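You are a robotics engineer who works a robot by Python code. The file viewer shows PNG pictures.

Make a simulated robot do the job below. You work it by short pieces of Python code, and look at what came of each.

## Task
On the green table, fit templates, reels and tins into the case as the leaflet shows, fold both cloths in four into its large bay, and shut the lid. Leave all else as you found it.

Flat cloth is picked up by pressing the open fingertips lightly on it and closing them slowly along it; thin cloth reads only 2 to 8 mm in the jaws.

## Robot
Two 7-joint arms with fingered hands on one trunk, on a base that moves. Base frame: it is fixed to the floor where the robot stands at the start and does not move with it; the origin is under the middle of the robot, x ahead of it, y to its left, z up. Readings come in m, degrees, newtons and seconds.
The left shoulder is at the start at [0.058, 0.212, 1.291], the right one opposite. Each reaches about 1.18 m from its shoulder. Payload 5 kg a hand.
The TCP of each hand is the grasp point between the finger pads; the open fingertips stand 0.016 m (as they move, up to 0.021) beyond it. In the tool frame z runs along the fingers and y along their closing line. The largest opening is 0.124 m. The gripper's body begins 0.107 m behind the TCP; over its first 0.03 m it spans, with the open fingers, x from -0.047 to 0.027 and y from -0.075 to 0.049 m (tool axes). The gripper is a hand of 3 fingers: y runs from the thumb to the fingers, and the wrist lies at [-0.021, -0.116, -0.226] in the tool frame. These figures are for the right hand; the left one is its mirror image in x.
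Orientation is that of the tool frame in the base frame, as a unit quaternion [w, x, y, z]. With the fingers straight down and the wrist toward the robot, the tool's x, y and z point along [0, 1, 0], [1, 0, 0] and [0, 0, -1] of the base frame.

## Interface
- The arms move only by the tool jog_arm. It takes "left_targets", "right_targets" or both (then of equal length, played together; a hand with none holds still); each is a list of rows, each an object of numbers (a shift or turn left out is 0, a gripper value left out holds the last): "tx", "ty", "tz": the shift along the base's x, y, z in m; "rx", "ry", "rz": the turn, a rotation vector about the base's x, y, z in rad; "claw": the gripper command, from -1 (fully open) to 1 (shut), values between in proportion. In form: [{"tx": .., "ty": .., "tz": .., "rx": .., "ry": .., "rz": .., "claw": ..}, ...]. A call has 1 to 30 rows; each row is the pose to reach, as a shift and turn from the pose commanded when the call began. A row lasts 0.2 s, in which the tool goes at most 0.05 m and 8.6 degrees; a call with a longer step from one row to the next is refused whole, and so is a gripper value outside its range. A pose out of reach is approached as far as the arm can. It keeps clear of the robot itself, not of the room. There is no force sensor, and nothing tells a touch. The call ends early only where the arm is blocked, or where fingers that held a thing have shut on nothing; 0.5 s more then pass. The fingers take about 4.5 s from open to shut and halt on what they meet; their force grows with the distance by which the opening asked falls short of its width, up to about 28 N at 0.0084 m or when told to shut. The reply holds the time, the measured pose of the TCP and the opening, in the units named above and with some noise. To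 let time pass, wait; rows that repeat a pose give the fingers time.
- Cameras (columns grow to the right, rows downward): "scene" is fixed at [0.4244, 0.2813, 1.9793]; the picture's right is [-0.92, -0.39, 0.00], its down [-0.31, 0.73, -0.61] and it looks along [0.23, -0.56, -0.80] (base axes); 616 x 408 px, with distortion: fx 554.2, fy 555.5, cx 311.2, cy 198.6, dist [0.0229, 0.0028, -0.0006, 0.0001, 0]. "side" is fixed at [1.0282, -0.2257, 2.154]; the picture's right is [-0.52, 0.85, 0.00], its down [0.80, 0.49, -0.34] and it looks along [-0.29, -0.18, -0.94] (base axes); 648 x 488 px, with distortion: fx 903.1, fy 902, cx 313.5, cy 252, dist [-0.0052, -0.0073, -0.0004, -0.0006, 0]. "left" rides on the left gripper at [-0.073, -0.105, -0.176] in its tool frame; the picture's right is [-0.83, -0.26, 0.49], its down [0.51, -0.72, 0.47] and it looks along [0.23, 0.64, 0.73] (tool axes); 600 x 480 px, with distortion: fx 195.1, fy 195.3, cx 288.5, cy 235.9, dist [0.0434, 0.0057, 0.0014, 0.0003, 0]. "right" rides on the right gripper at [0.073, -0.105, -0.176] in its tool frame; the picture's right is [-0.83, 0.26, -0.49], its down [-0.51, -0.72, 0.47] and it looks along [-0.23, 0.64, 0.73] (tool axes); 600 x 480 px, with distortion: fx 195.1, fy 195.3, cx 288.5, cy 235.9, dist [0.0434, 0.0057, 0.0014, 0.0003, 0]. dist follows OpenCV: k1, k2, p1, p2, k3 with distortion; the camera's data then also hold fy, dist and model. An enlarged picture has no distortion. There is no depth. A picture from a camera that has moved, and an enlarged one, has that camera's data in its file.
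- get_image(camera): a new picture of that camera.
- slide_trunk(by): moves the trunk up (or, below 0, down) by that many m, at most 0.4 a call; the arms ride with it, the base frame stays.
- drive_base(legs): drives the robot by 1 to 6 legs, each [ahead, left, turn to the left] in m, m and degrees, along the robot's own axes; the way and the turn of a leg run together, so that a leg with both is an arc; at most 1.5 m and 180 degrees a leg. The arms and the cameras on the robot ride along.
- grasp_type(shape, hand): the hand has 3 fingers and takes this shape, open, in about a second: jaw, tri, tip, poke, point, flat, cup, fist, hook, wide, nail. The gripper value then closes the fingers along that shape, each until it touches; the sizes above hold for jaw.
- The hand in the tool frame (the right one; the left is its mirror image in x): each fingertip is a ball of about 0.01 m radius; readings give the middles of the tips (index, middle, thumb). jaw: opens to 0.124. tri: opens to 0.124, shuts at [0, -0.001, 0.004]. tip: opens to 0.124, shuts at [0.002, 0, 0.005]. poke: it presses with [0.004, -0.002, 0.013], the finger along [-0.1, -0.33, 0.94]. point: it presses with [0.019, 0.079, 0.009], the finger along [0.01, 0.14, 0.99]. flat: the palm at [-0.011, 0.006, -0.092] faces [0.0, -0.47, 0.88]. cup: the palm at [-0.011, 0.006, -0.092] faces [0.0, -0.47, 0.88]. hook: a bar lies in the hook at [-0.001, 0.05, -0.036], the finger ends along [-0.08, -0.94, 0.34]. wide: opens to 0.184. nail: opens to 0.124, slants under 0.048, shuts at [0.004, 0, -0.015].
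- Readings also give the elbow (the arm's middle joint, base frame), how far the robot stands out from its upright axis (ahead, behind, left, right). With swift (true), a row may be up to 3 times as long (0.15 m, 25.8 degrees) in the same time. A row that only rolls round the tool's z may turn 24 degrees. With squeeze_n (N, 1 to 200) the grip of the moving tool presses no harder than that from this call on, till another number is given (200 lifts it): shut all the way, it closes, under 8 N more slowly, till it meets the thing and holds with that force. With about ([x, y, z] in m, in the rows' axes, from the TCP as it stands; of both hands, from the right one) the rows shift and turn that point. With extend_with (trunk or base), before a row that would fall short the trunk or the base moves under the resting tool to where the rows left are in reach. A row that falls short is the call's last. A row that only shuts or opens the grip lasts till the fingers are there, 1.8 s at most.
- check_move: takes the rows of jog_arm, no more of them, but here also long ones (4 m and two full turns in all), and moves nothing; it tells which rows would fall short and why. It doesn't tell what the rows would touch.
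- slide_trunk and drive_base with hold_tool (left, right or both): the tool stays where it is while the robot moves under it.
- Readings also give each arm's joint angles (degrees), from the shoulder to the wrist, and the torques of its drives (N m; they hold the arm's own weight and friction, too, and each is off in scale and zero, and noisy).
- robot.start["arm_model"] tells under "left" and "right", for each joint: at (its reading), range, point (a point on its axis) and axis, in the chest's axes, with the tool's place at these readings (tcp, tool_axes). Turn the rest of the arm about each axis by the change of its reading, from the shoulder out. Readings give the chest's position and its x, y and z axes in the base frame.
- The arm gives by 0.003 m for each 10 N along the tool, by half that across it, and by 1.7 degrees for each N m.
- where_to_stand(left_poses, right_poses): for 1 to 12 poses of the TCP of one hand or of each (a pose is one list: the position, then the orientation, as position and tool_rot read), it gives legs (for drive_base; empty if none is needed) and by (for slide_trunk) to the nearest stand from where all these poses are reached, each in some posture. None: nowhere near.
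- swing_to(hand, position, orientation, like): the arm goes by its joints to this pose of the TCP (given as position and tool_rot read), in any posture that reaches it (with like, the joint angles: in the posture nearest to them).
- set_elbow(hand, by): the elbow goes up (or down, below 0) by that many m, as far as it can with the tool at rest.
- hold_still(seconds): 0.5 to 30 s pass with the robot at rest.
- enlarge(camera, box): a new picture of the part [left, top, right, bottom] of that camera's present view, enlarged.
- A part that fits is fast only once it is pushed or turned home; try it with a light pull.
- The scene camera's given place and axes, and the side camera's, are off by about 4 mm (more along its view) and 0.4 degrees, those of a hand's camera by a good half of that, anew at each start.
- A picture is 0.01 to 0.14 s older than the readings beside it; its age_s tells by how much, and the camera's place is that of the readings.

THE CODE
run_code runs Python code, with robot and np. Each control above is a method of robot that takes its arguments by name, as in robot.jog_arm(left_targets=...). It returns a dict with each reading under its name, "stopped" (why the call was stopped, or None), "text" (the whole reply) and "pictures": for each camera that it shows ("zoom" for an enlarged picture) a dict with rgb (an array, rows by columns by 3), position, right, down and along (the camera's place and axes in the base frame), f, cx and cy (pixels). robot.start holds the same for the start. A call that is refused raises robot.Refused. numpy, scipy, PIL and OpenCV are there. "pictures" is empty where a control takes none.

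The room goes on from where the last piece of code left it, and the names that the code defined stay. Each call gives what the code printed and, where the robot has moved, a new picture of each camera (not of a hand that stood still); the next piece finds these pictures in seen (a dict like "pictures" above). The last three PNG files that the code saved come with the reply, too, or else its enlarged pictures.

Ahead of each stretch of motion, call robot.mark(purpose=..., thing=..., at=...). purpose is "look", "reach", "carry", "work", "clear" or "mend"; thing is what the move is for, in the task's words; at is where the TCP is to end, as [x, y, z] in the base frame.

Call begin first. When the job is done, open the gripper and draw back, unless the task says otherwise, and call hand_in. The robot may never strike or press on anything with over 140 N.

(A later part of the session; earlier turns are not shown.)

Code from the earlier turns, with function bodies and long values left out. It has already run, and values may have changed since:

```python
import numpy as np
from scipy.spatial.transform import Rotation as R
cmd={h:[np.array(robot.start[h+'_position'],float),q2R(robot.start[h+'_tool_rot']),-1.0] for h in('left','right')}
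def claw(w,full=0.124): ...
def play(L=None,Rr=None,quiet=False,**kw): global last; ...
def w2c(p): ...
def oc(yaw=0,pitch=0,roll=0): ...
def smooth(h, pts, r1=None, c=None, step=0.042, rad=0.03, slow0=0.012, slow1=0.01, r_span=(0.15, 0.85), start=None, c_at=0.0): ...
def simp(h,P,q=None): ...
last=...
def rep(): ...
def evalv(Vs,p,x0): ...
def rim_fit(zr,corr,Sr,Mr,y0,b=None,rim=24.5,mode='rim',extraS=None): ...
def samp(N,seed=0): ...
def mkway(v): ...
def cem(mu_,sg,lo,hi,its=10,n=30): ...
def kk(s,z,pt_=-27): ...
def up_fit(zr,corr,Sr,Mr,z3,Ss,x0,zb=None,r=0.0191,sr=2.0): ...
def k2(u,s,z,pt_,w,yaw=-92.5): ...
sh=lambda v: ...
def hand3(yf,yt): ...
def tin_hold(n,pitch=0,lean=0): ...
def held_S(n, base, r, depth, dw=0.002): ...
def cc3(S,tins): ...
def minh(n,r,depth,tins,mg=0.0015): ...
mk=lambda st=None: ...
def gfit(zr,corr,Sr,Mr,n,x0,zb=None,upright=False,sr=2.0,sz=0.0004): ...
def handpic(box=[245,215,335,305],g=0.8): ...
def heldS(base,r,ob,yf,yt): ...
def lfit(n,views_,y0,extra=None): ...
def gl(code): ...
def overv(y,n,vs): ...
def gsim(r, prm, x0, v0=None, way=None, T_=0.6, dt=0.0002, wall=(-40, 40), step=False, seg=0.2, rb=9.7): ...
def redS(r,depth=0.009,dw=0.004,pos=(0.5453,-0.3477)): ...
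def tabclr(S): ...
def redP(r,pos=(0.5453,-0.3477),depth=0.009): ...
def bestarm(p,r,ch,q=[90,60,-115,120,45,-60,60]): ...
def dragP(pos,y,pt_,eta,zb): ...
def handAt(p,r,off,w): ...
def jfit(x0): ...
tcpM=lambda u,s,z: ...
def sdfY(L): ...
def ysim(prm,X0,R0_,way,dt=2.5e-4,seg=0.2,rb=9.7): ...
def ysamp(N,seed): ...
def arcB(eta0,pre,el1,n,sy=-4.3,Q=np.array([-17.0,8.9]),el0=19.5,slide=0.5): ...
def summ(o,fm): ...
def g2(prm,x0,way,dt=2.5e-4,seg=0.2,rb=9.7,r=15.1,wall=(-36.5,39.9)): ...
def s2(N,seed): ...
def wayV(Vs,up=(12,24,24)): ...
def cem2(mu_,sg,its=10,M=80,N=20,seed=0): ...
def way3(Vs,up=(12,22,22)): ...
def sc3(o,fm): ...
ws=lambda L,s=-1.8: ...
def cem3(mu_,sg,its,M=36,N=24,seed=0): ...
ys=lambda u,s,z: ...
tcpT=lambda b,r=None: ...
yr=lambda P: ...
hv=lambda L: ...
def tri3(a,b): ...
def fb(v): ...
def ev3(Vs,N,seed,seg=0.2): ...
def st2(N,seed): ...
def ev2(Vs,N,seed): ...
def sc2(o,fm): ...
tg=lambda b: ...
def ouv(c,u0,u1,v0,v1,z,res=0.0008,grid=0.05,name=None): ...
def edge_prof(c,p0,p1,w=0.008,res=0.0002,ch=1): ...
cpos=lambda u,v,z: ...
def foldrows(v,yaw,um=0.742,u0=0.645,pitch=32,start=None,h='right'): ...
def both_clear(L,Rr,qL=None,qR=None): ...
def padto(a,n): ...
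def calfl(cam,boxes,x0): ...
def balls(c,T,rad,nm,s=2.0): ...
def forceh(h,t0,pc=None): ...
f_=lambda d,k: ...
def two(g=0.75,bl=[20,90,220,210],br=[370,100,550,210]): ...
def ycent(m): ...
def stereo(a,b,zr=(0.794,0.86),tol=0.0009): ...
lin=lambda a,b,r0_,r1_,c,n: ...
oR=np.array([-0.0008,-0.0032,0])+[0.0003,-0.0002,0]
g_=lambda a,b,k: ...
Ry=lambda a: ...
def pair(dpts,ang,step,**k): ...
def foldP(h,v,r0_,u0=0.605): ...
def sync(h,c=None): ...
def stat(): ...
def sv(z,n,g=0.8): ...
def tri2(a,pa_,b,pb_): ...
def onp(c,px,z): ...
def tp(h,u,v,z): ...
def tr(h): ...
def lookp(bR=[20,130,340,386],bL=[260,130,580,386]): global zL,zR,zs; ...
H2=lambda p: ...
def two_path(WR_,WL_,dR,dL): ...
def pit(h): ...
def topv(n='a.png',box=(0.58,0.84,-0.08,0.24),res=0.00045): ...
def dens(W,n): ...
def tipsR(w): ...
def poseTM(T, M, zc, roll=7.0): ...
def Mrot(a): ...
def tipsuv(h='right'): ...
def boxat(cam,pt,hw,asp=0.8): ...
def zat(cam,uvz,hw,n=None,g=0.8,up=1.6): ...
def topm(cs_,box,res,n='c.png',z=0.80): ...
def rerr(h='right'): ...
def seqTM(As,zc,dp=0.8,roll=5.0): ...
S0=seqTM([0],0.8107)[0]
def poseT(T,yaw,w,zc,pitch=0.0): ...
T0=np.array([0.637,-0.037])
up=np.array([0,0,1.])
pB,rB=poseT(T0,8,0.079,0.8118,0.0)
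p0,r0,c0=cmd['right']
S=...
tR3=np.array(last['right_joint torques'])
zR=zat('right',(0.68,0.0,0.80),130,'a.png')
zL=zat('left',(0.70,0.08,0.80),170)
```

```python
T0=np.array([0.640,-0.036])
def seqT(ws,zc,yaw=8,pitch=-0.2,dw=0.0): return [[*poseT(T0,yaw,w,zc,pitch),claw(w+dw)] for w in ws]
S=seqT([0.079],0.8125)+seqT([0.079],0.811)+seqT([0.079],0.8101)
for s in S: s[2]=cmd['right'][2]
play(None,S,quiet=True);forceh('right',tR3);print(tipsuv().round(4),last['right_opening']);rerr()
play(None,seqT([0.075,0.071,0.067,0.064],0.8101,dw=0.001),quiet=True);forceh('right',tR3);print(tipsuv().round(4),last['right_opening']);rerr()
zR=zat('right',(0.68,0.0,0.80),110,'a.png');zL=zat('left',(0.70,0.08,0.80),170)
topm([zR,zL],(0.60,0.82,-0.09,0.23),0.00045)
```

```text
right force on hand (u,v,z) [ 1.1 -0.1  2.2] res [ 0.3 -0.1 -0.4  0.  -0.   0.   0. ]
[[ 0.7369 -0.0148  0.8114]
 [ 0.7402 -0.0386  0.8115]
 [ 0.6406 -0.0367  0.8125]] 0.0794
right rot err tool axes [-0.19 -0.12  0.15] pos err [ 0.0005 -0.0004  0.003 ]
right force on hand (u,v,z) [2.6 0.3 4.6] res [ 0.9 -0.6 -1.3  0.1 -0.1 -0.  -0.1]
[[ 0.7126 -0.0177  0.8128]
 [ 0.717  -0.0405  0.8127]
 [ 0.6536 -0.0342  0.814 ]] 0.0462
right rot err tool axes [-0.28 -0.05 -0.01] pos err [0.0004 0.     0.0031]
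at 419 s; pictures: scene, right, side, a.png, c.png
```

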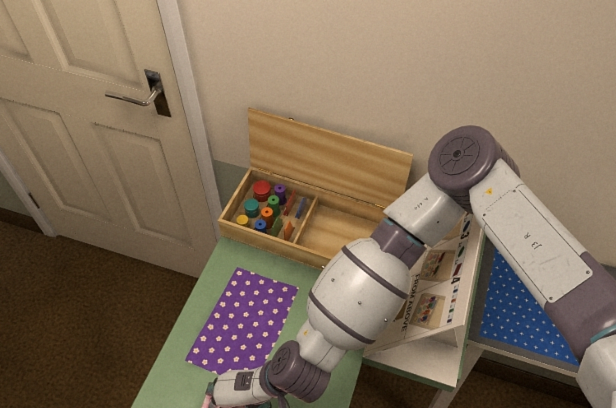

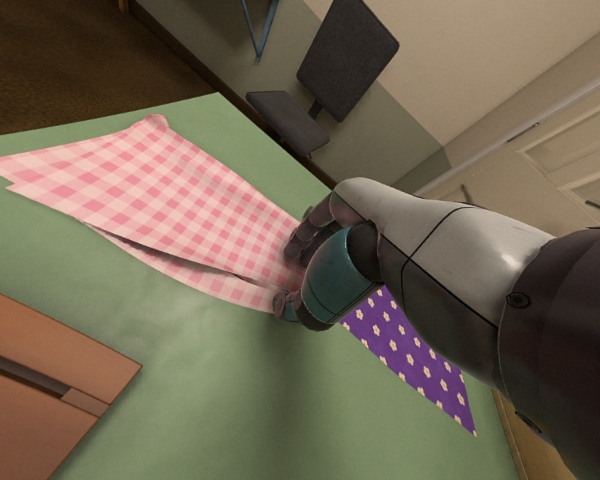

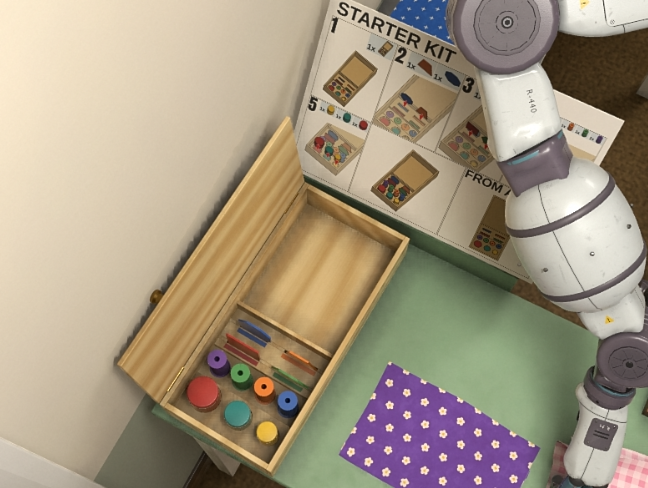

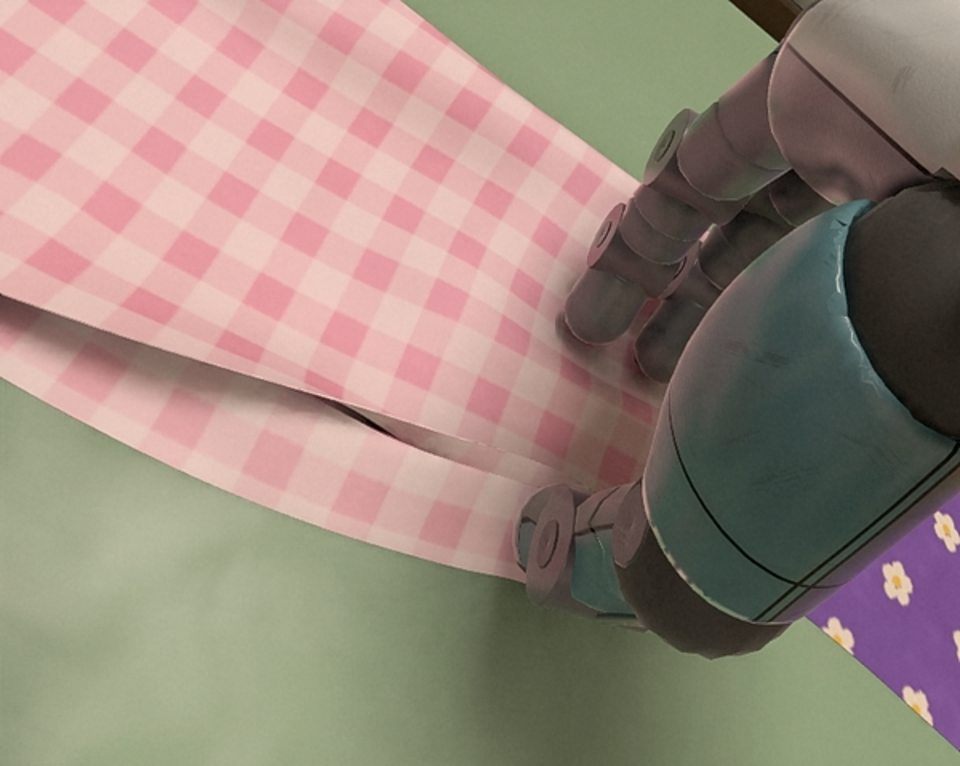

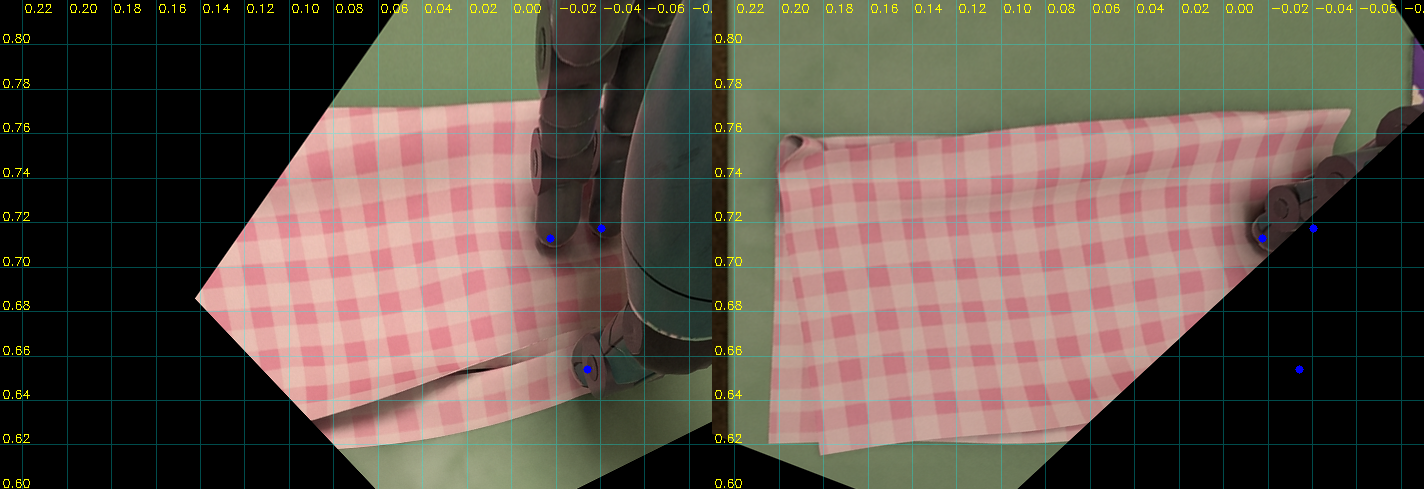

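```python
p0,r0,c0=cmd['right']
S=[[p0+up*0.0006,r0,claw(w)] for w in(0.066,0.072,0.078,0.084,0.090)]
play(None,S,quiet=True);forceh('right',tR3);print(tipsuv().round(4),last['right_opening']);rerr()
zR=zat('right',(0.68,0.0,0.80),110,'a.png');zL=zat('left',(0.70,0.08,0.80),170)
topm([zR,zL],(0.60,0.82,-0.09,0.23),0.00045)
```

```text
right force on hand (u,v,z) [ 1.4 -0.   3.1] res [ 0.   0.2 -0.6  0.1 -0.2  0.   0.1]
[[ 0.7355 -0.0154  0.813 ]
 [ 0.7415 -0.0381  0.8133]
 [ 0.6271 -0.038   0.8138]] 0.091
right rot err tool axes [-0.43 -0.23 -0.01] pos err [ 0.0005 -0.0004  0.0028]
at 422 s; pictures: scene, right, side, a.png, c.png
```

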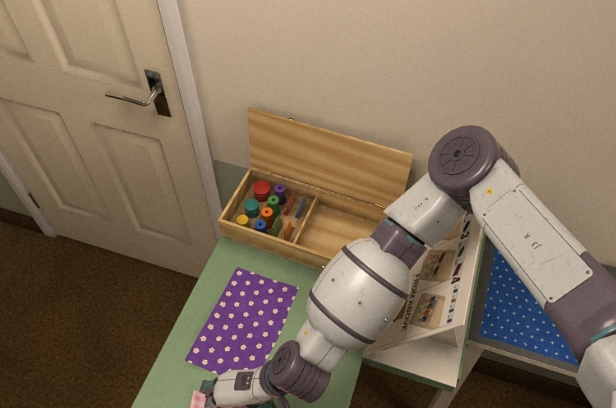

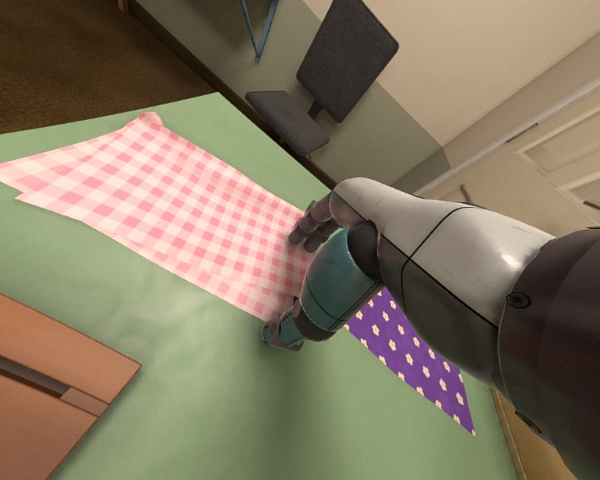

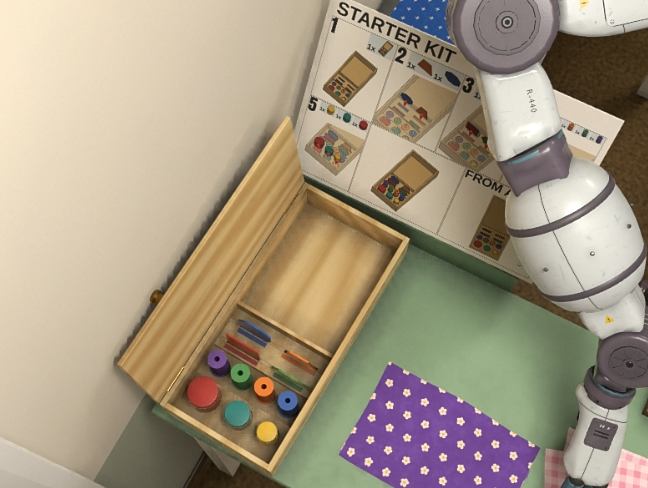

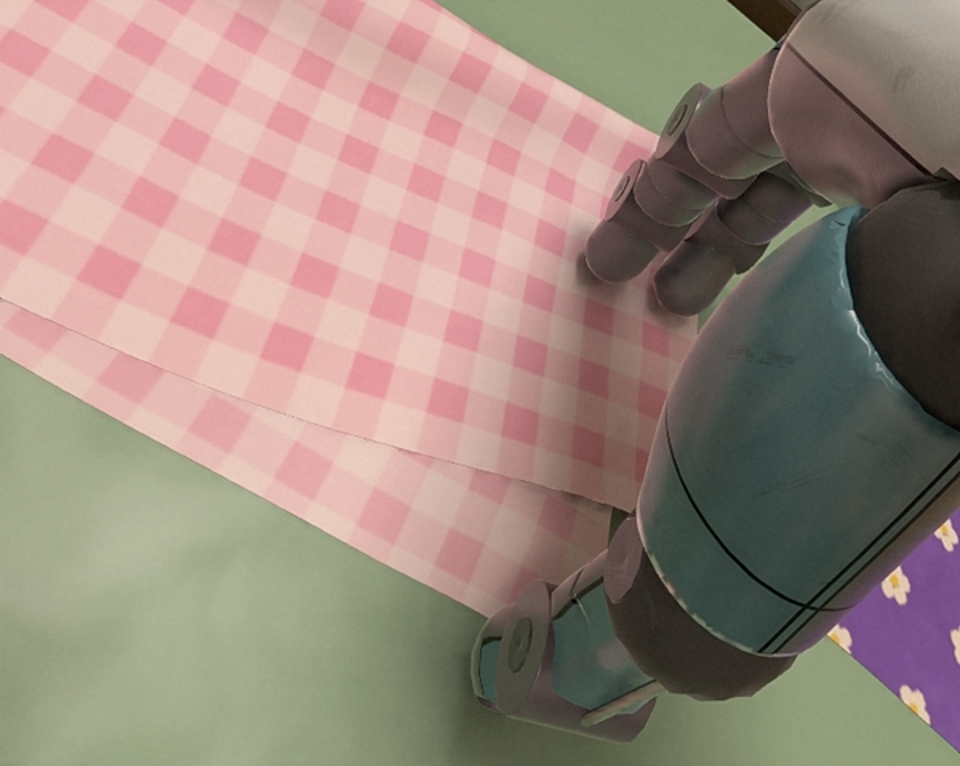

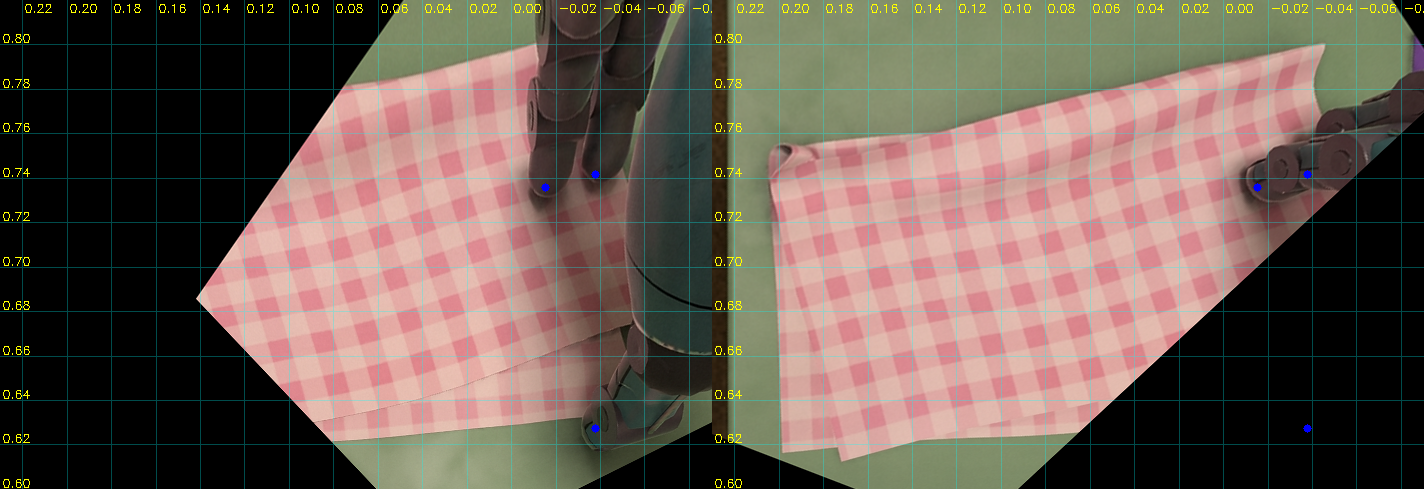

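```python
T0=np.array([0.645,-0.033]);M0=np.array([0.696,-0.0525])
pC,rC,wC,an=poseTM(T0,M0,0.8105,roll=7.0);print(wC,an);rC=rC*R.from_rotvec([np.radians(1.5),0,0])
p0,r0,c0=cmd['right']
S=[[p0+up*0.006,r0,c0]]+[[q[0]+up*(0.010+0.003*np.sin(np.pi*(i+1)/10)),q[1],claw(wC+0.001)] for i,q in enumerate(lin(p0,pC,r0,rC,0,10))]+[[pC+up*d,rC,claw(wC+0.001)] for d in(0.006,0.002,0)]
simp('right',S)
robot.mark(purpose='mend',thing='pink cloth',at=[float(x) for x in pC])
play(None,S[:-2],quiet=True);tR3=np.array(last['right_joint torques'])
if last['stopped']: sync('right')
else:
    rerr();play(None,S[-2:],quiet=True)
forceh('right',tR3);print(tipsuv().round(4),last['right_opening']);rerr()
zR=zat('right',(0.675,-0.04,0.80),55,'a.png');zc=zat('scene',(0.68,-0.05,0.80),35,'b.png')
topm([zR],(0.62,0.73,-0.09,0.0),0.00015)
```

```text
0.03125523878672641 [-4.3666 -3.1962]
sim right clear [0.152 0.03  0.239 0.139] at [10 13 13 13] of 14 margin 28 j3 err 0.0001 q [  83.   57. -114.  115.   15.  -48.   99.]
right rot err tool axes [-0.05 -0.01  0.09] pos err [ 0.0009 -0.0009  0.0012]
right force on hand (u,v,z) [ 0.8 -0.4  1.3] res [-0.1 -0.4 -0.1  0.2 -0.1 -0.1 -0. ]
[[ 0.6966 -0.0292  0.8151]
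 [ 0.6958 -0.0523  0.8124]
 [ 0.6443 -0.0336  0.8137]] 0.0322
right rot err tool axes [-0.05 -0.01  0.09] pos err [ 0.0006 -0.0003  0.0024]
at 425 s; pictures: scene, right, side, a.png, b.png, c.png
```

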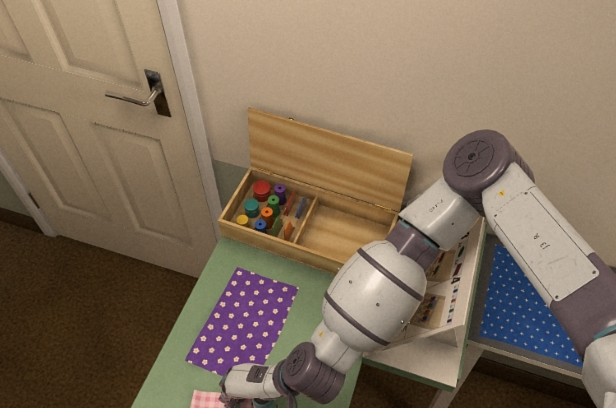

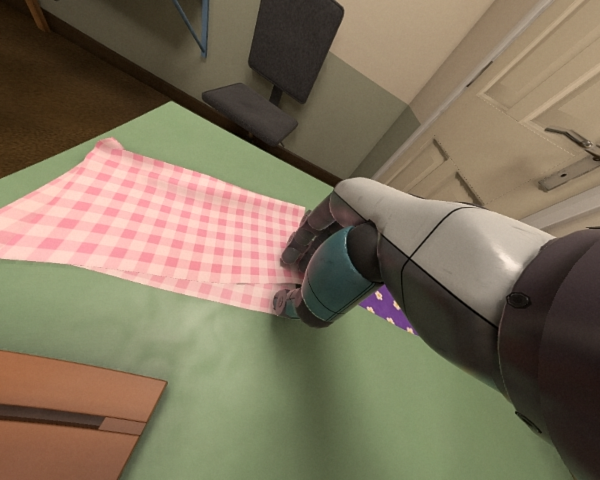

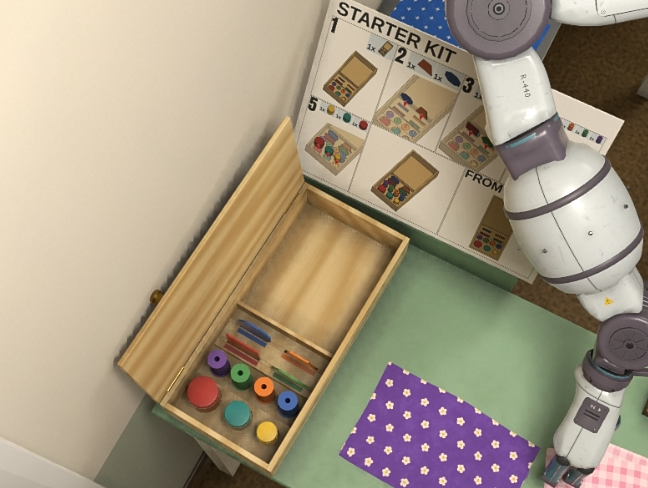

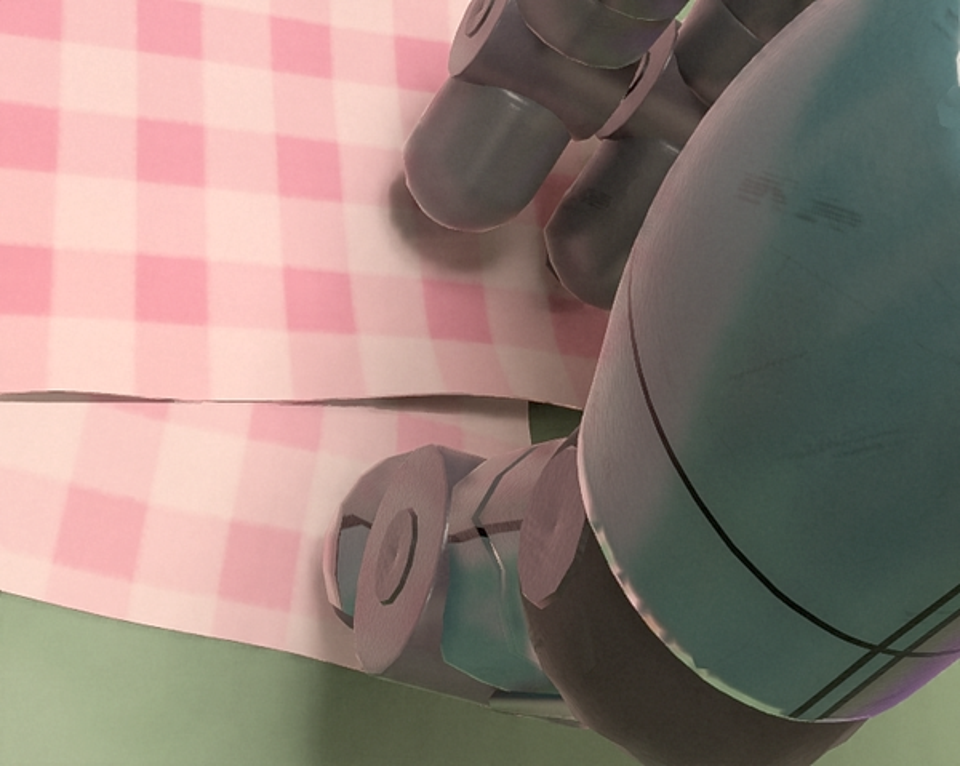

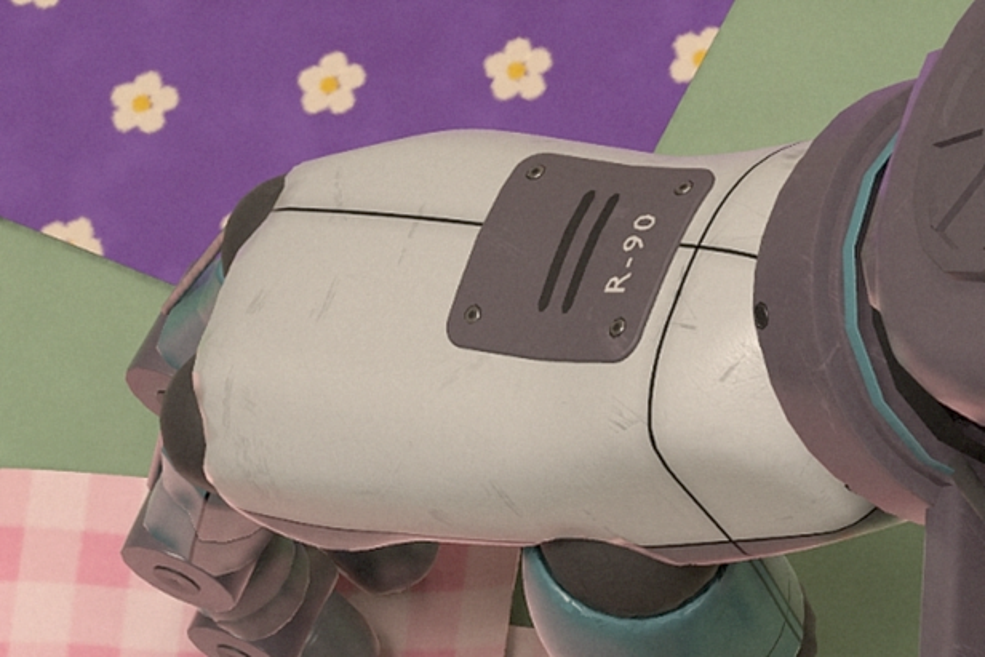

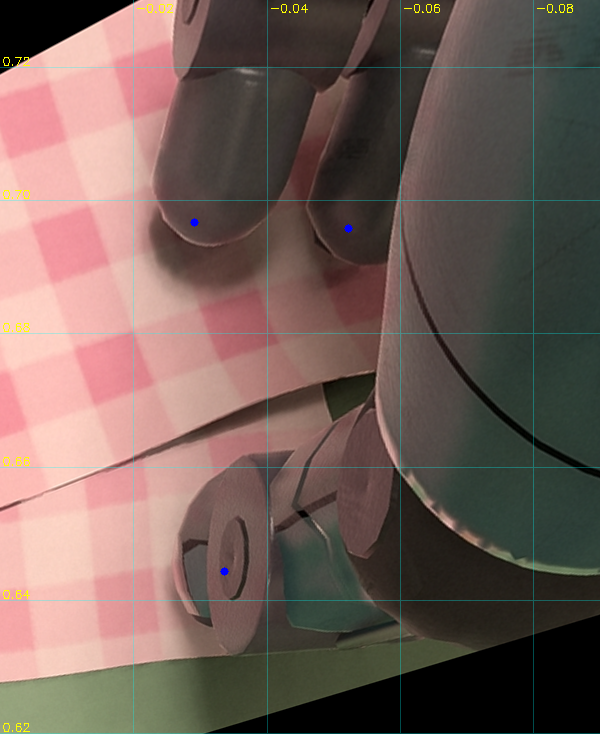

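```python
yv=rC.apply([0,1,0]);yv[2]=0
S=[[pC-up*0.001,rC,cmd['right'][2]]]+[[pC-up*(0.001+0.0003*i)-yv*(wC-w)*0.55,rC,claw(w)] for i,w in enumerate([0.028,0.024,0.020,0.020])]
play(None,S,quiet=True);forceh('right',tR3);print(tipsuv().round(4),last['right_opening']);rerr()
zR=zat('right',(0.675,-0.02,0.80),80,'a.png');zc=zat('scene',(0.70,-0.05,0.80),45,'b.png');zL=zat('left',(0.70,0.08,0.80),170);zR2=zat('right',(0.70,0.03,0.80),170)
topm([zR2,zL],(0.60,0.82,-0.09,0.23),0.00045)
```

```text
right force on hand (u,v,z) [2.8 1.  0.6] res [ 0.4  0.  -0.5 -0.  -0.   0.   0. ]
[[ 0.677  -0.0281  0.8141]
 [ 0.6801 -0.0511  0.8119]
 [ 0.6558 -0.0334  0.8152]] 0.0154
right rot err tool axes [-0.12 -0.09 -0.  ] pos err [ 0.0004 -0.0005  0.0023]
at 427 s; pictures: scene, right, side, a.png, b.png, c.png
```

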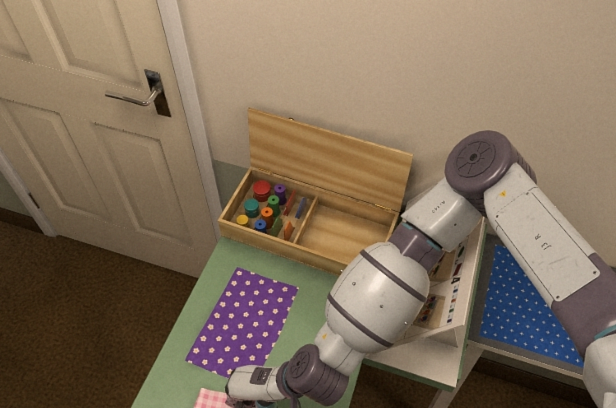

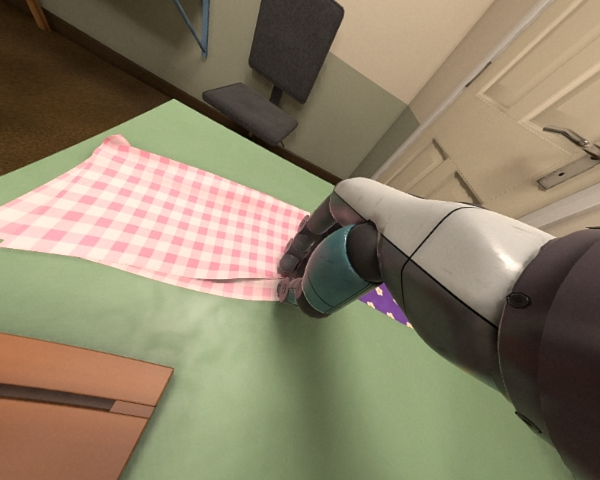

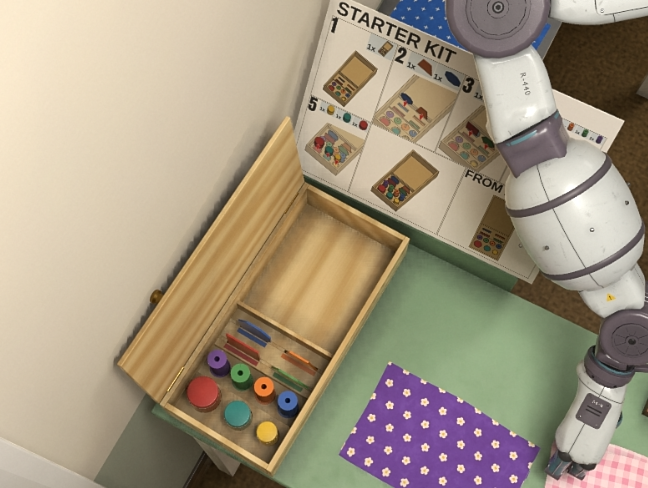

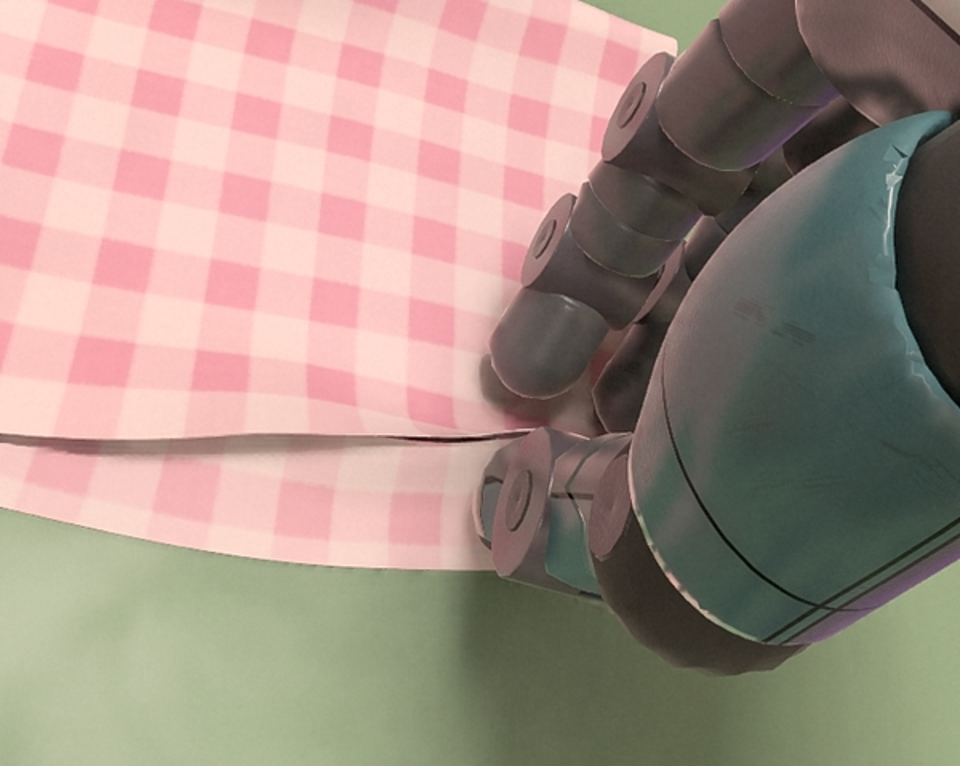

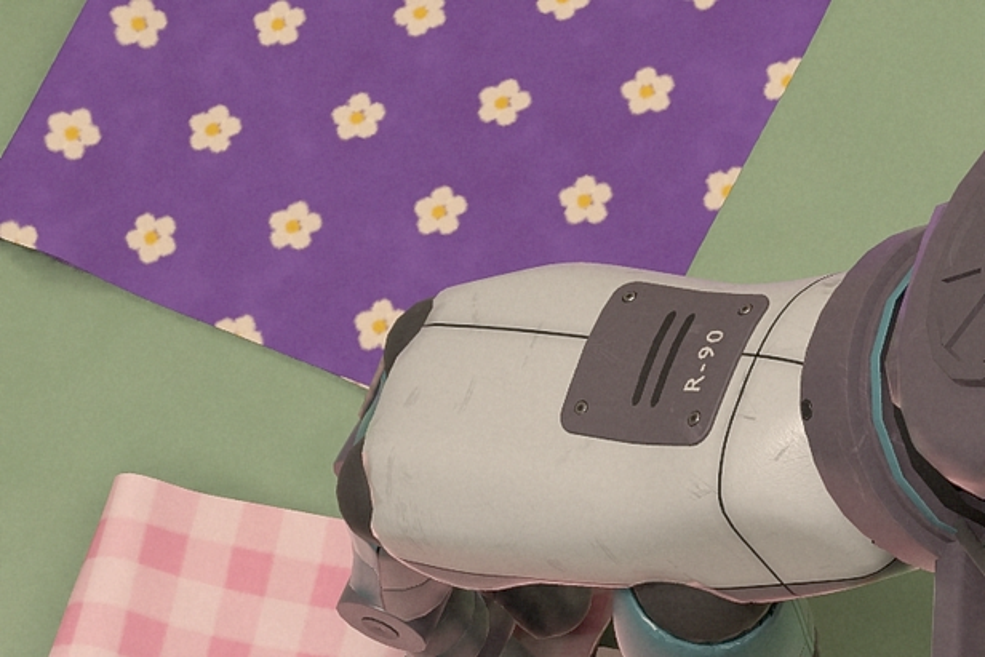

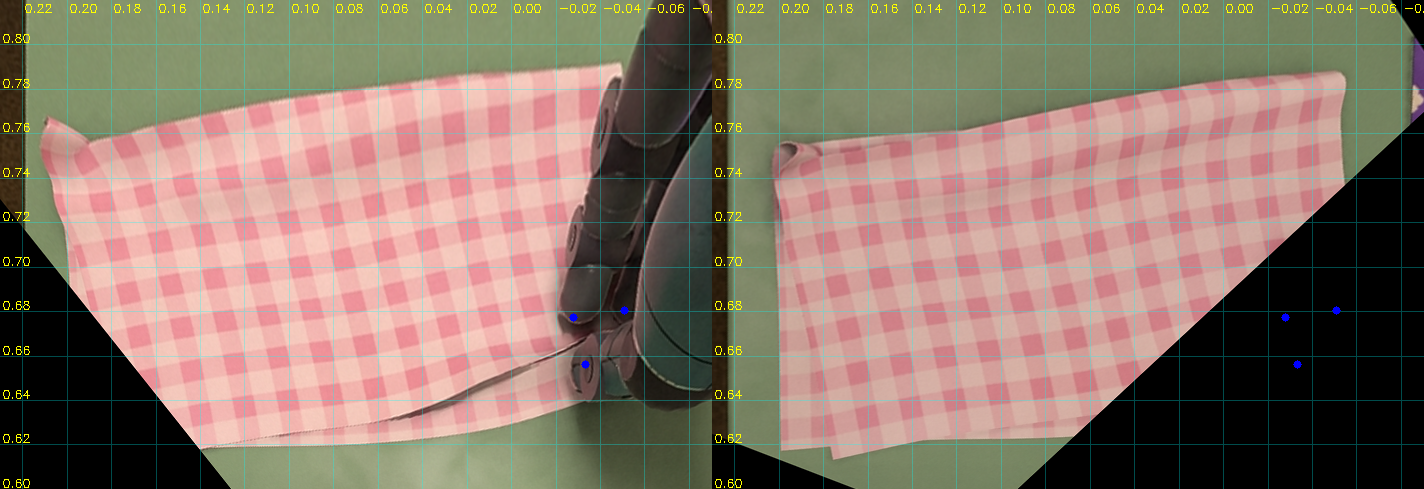

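```python
p0,r0,c0=cmd['right']
robot.mark(purpose='mend',thing='pink cloth',at=[float(x) for x in p0+up*0.02])
play(None,[[p0-up*0.001,r0,c0],[p0-up*0.001,r0,1.0],[p0-up*0.001,r0,1.0]],quiet=True);forceh('right',tR3);print(tipsuv().round(4),last['right_opening'],last['stopped'])
zR=zat('right',(0.667,-0.03,0.805),45,'a.png')
if last['right_opening']>0.0015:
    play(None,[[p0+up*d,r0,1.0] for d in(0.003,0.009,0.016,0.022)],quiet=True);print(last['right_opening'])
    zR=zat('right',(0.675,-0.01,0.81),80,'b.png');zc=zat('scene',(0.70,-0.05,0.80),45,'c.png')
```

```text
right force on hand (u,v,z) [2.7 0.6 3. ] res [-0.2 -0.1  0.   0.1 -0.1 -0.   0.1]
[[ 0.6769 -0.0262  0.8129]
 [ 0.6741 -0.0515  0.8112]
 [ 0.6575 -0.0338  0.8137]] 0.0088 None
0.0053
at 432 s; pictures: scene, right, side, a.png, b.png, c.png
```

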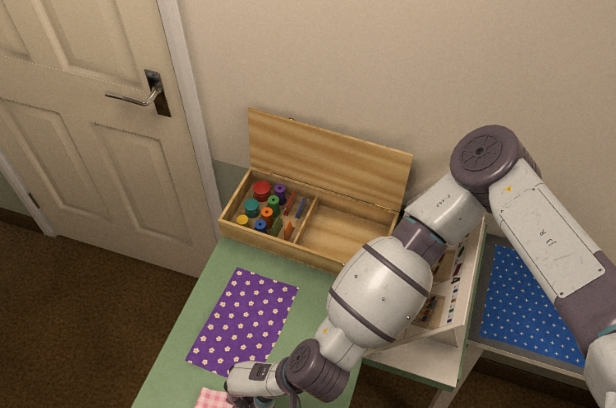

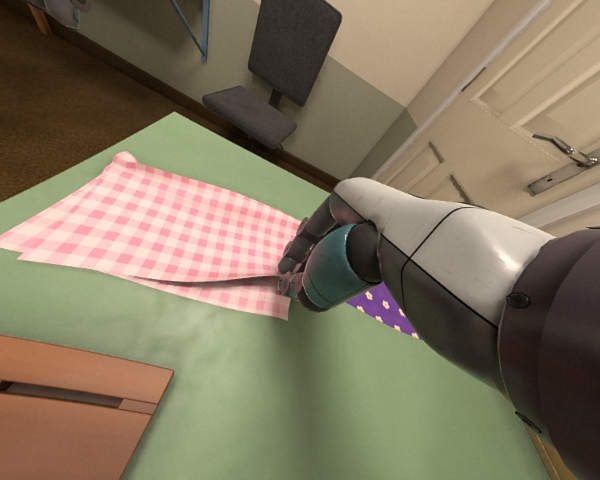

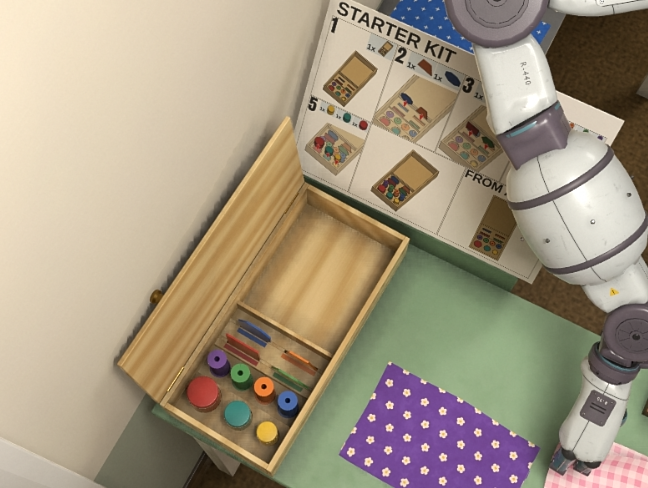

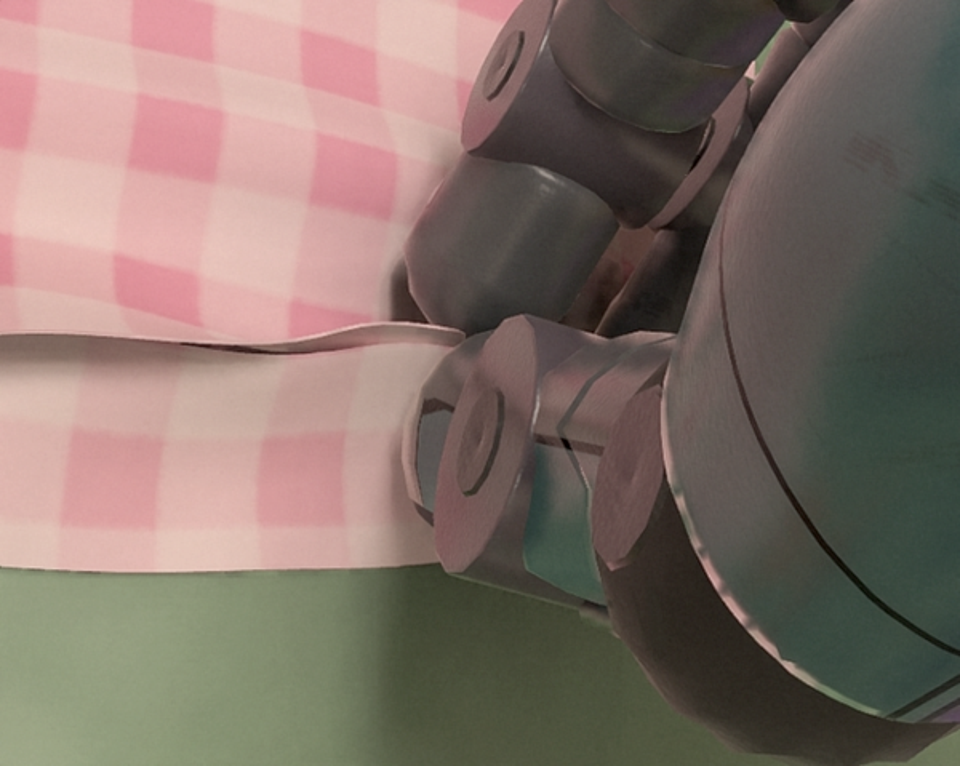

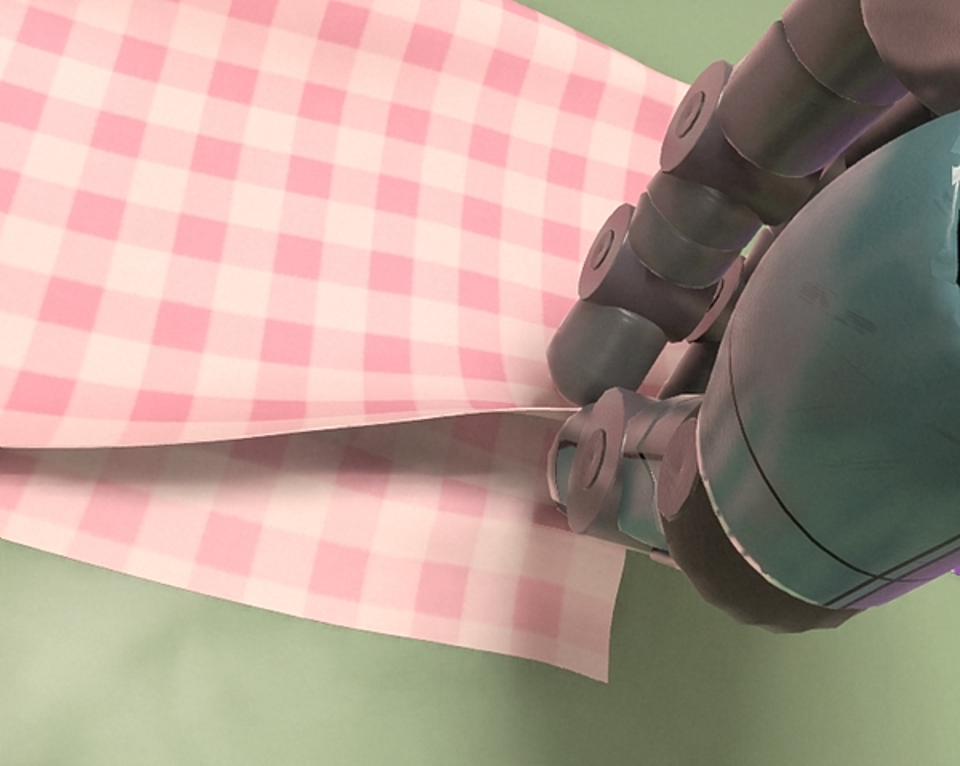

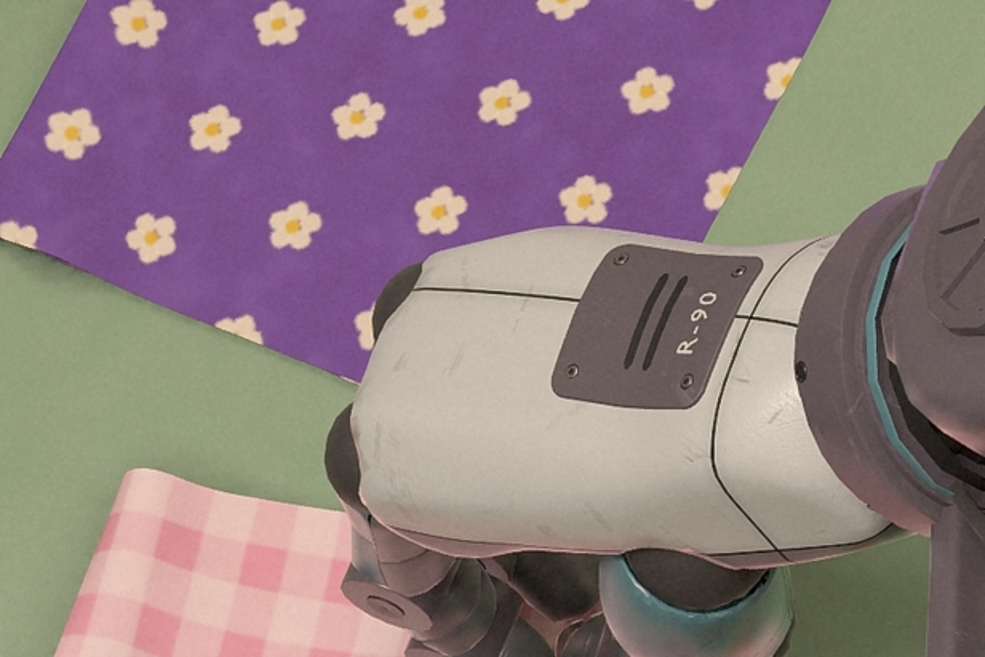

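```python
print(tr('right'),pit('right'))
rE=oc(-12,4,2)
Rr=smooth('right',[tp('right',0.668,-0.030,0.885),tp('right',0.645,-0.018,0.885),tp('right',0.636,-0.014,0.855)],r1=rE,step=0.012,slow0=0.007,slow1=0.007,rad=0.025)
print(len(Rr));simp('right',Rr)
robot.mark(purpose='mend',thing='pink cloth',at=[float(x) for x in Rr[-1][0]])
play(None,Rr);print(last['right_opening'])
zR2=zat('right',(0.69,0.04,0.81),170,'a.png');zL=zat('left',(0.70,0.08,0.80),170,'b.png')
topm([zR2,zL],(0.59,0.82,-0.09,0.23),0.00045)
```

```text
[ 0.6641 -0.0349  0.8355] -2.2151488209668826
9
sim right clear [0.145 0.038 0.247 0.166] at [1 0 0 0] of 9 margin 21 j4 err 0.0001 q [  87.   54. -114.  122.   27.  -65.  100.]
right pos [0.6364 0.0288 0.8565] err [ 0.0003 -0.0006  0.0015] rot err [-0.  -0.3  0.1] open 0.0028 elbow [0.4012, -0.3602, 1.285] q [87.1, 54.6, -114.5, 122.3, 26.2, -64.8, 100.2]
t 433.8 stopped None
0.0028
at 434 s; pictures: scene, right, side, a.png, b.png, c.png
```

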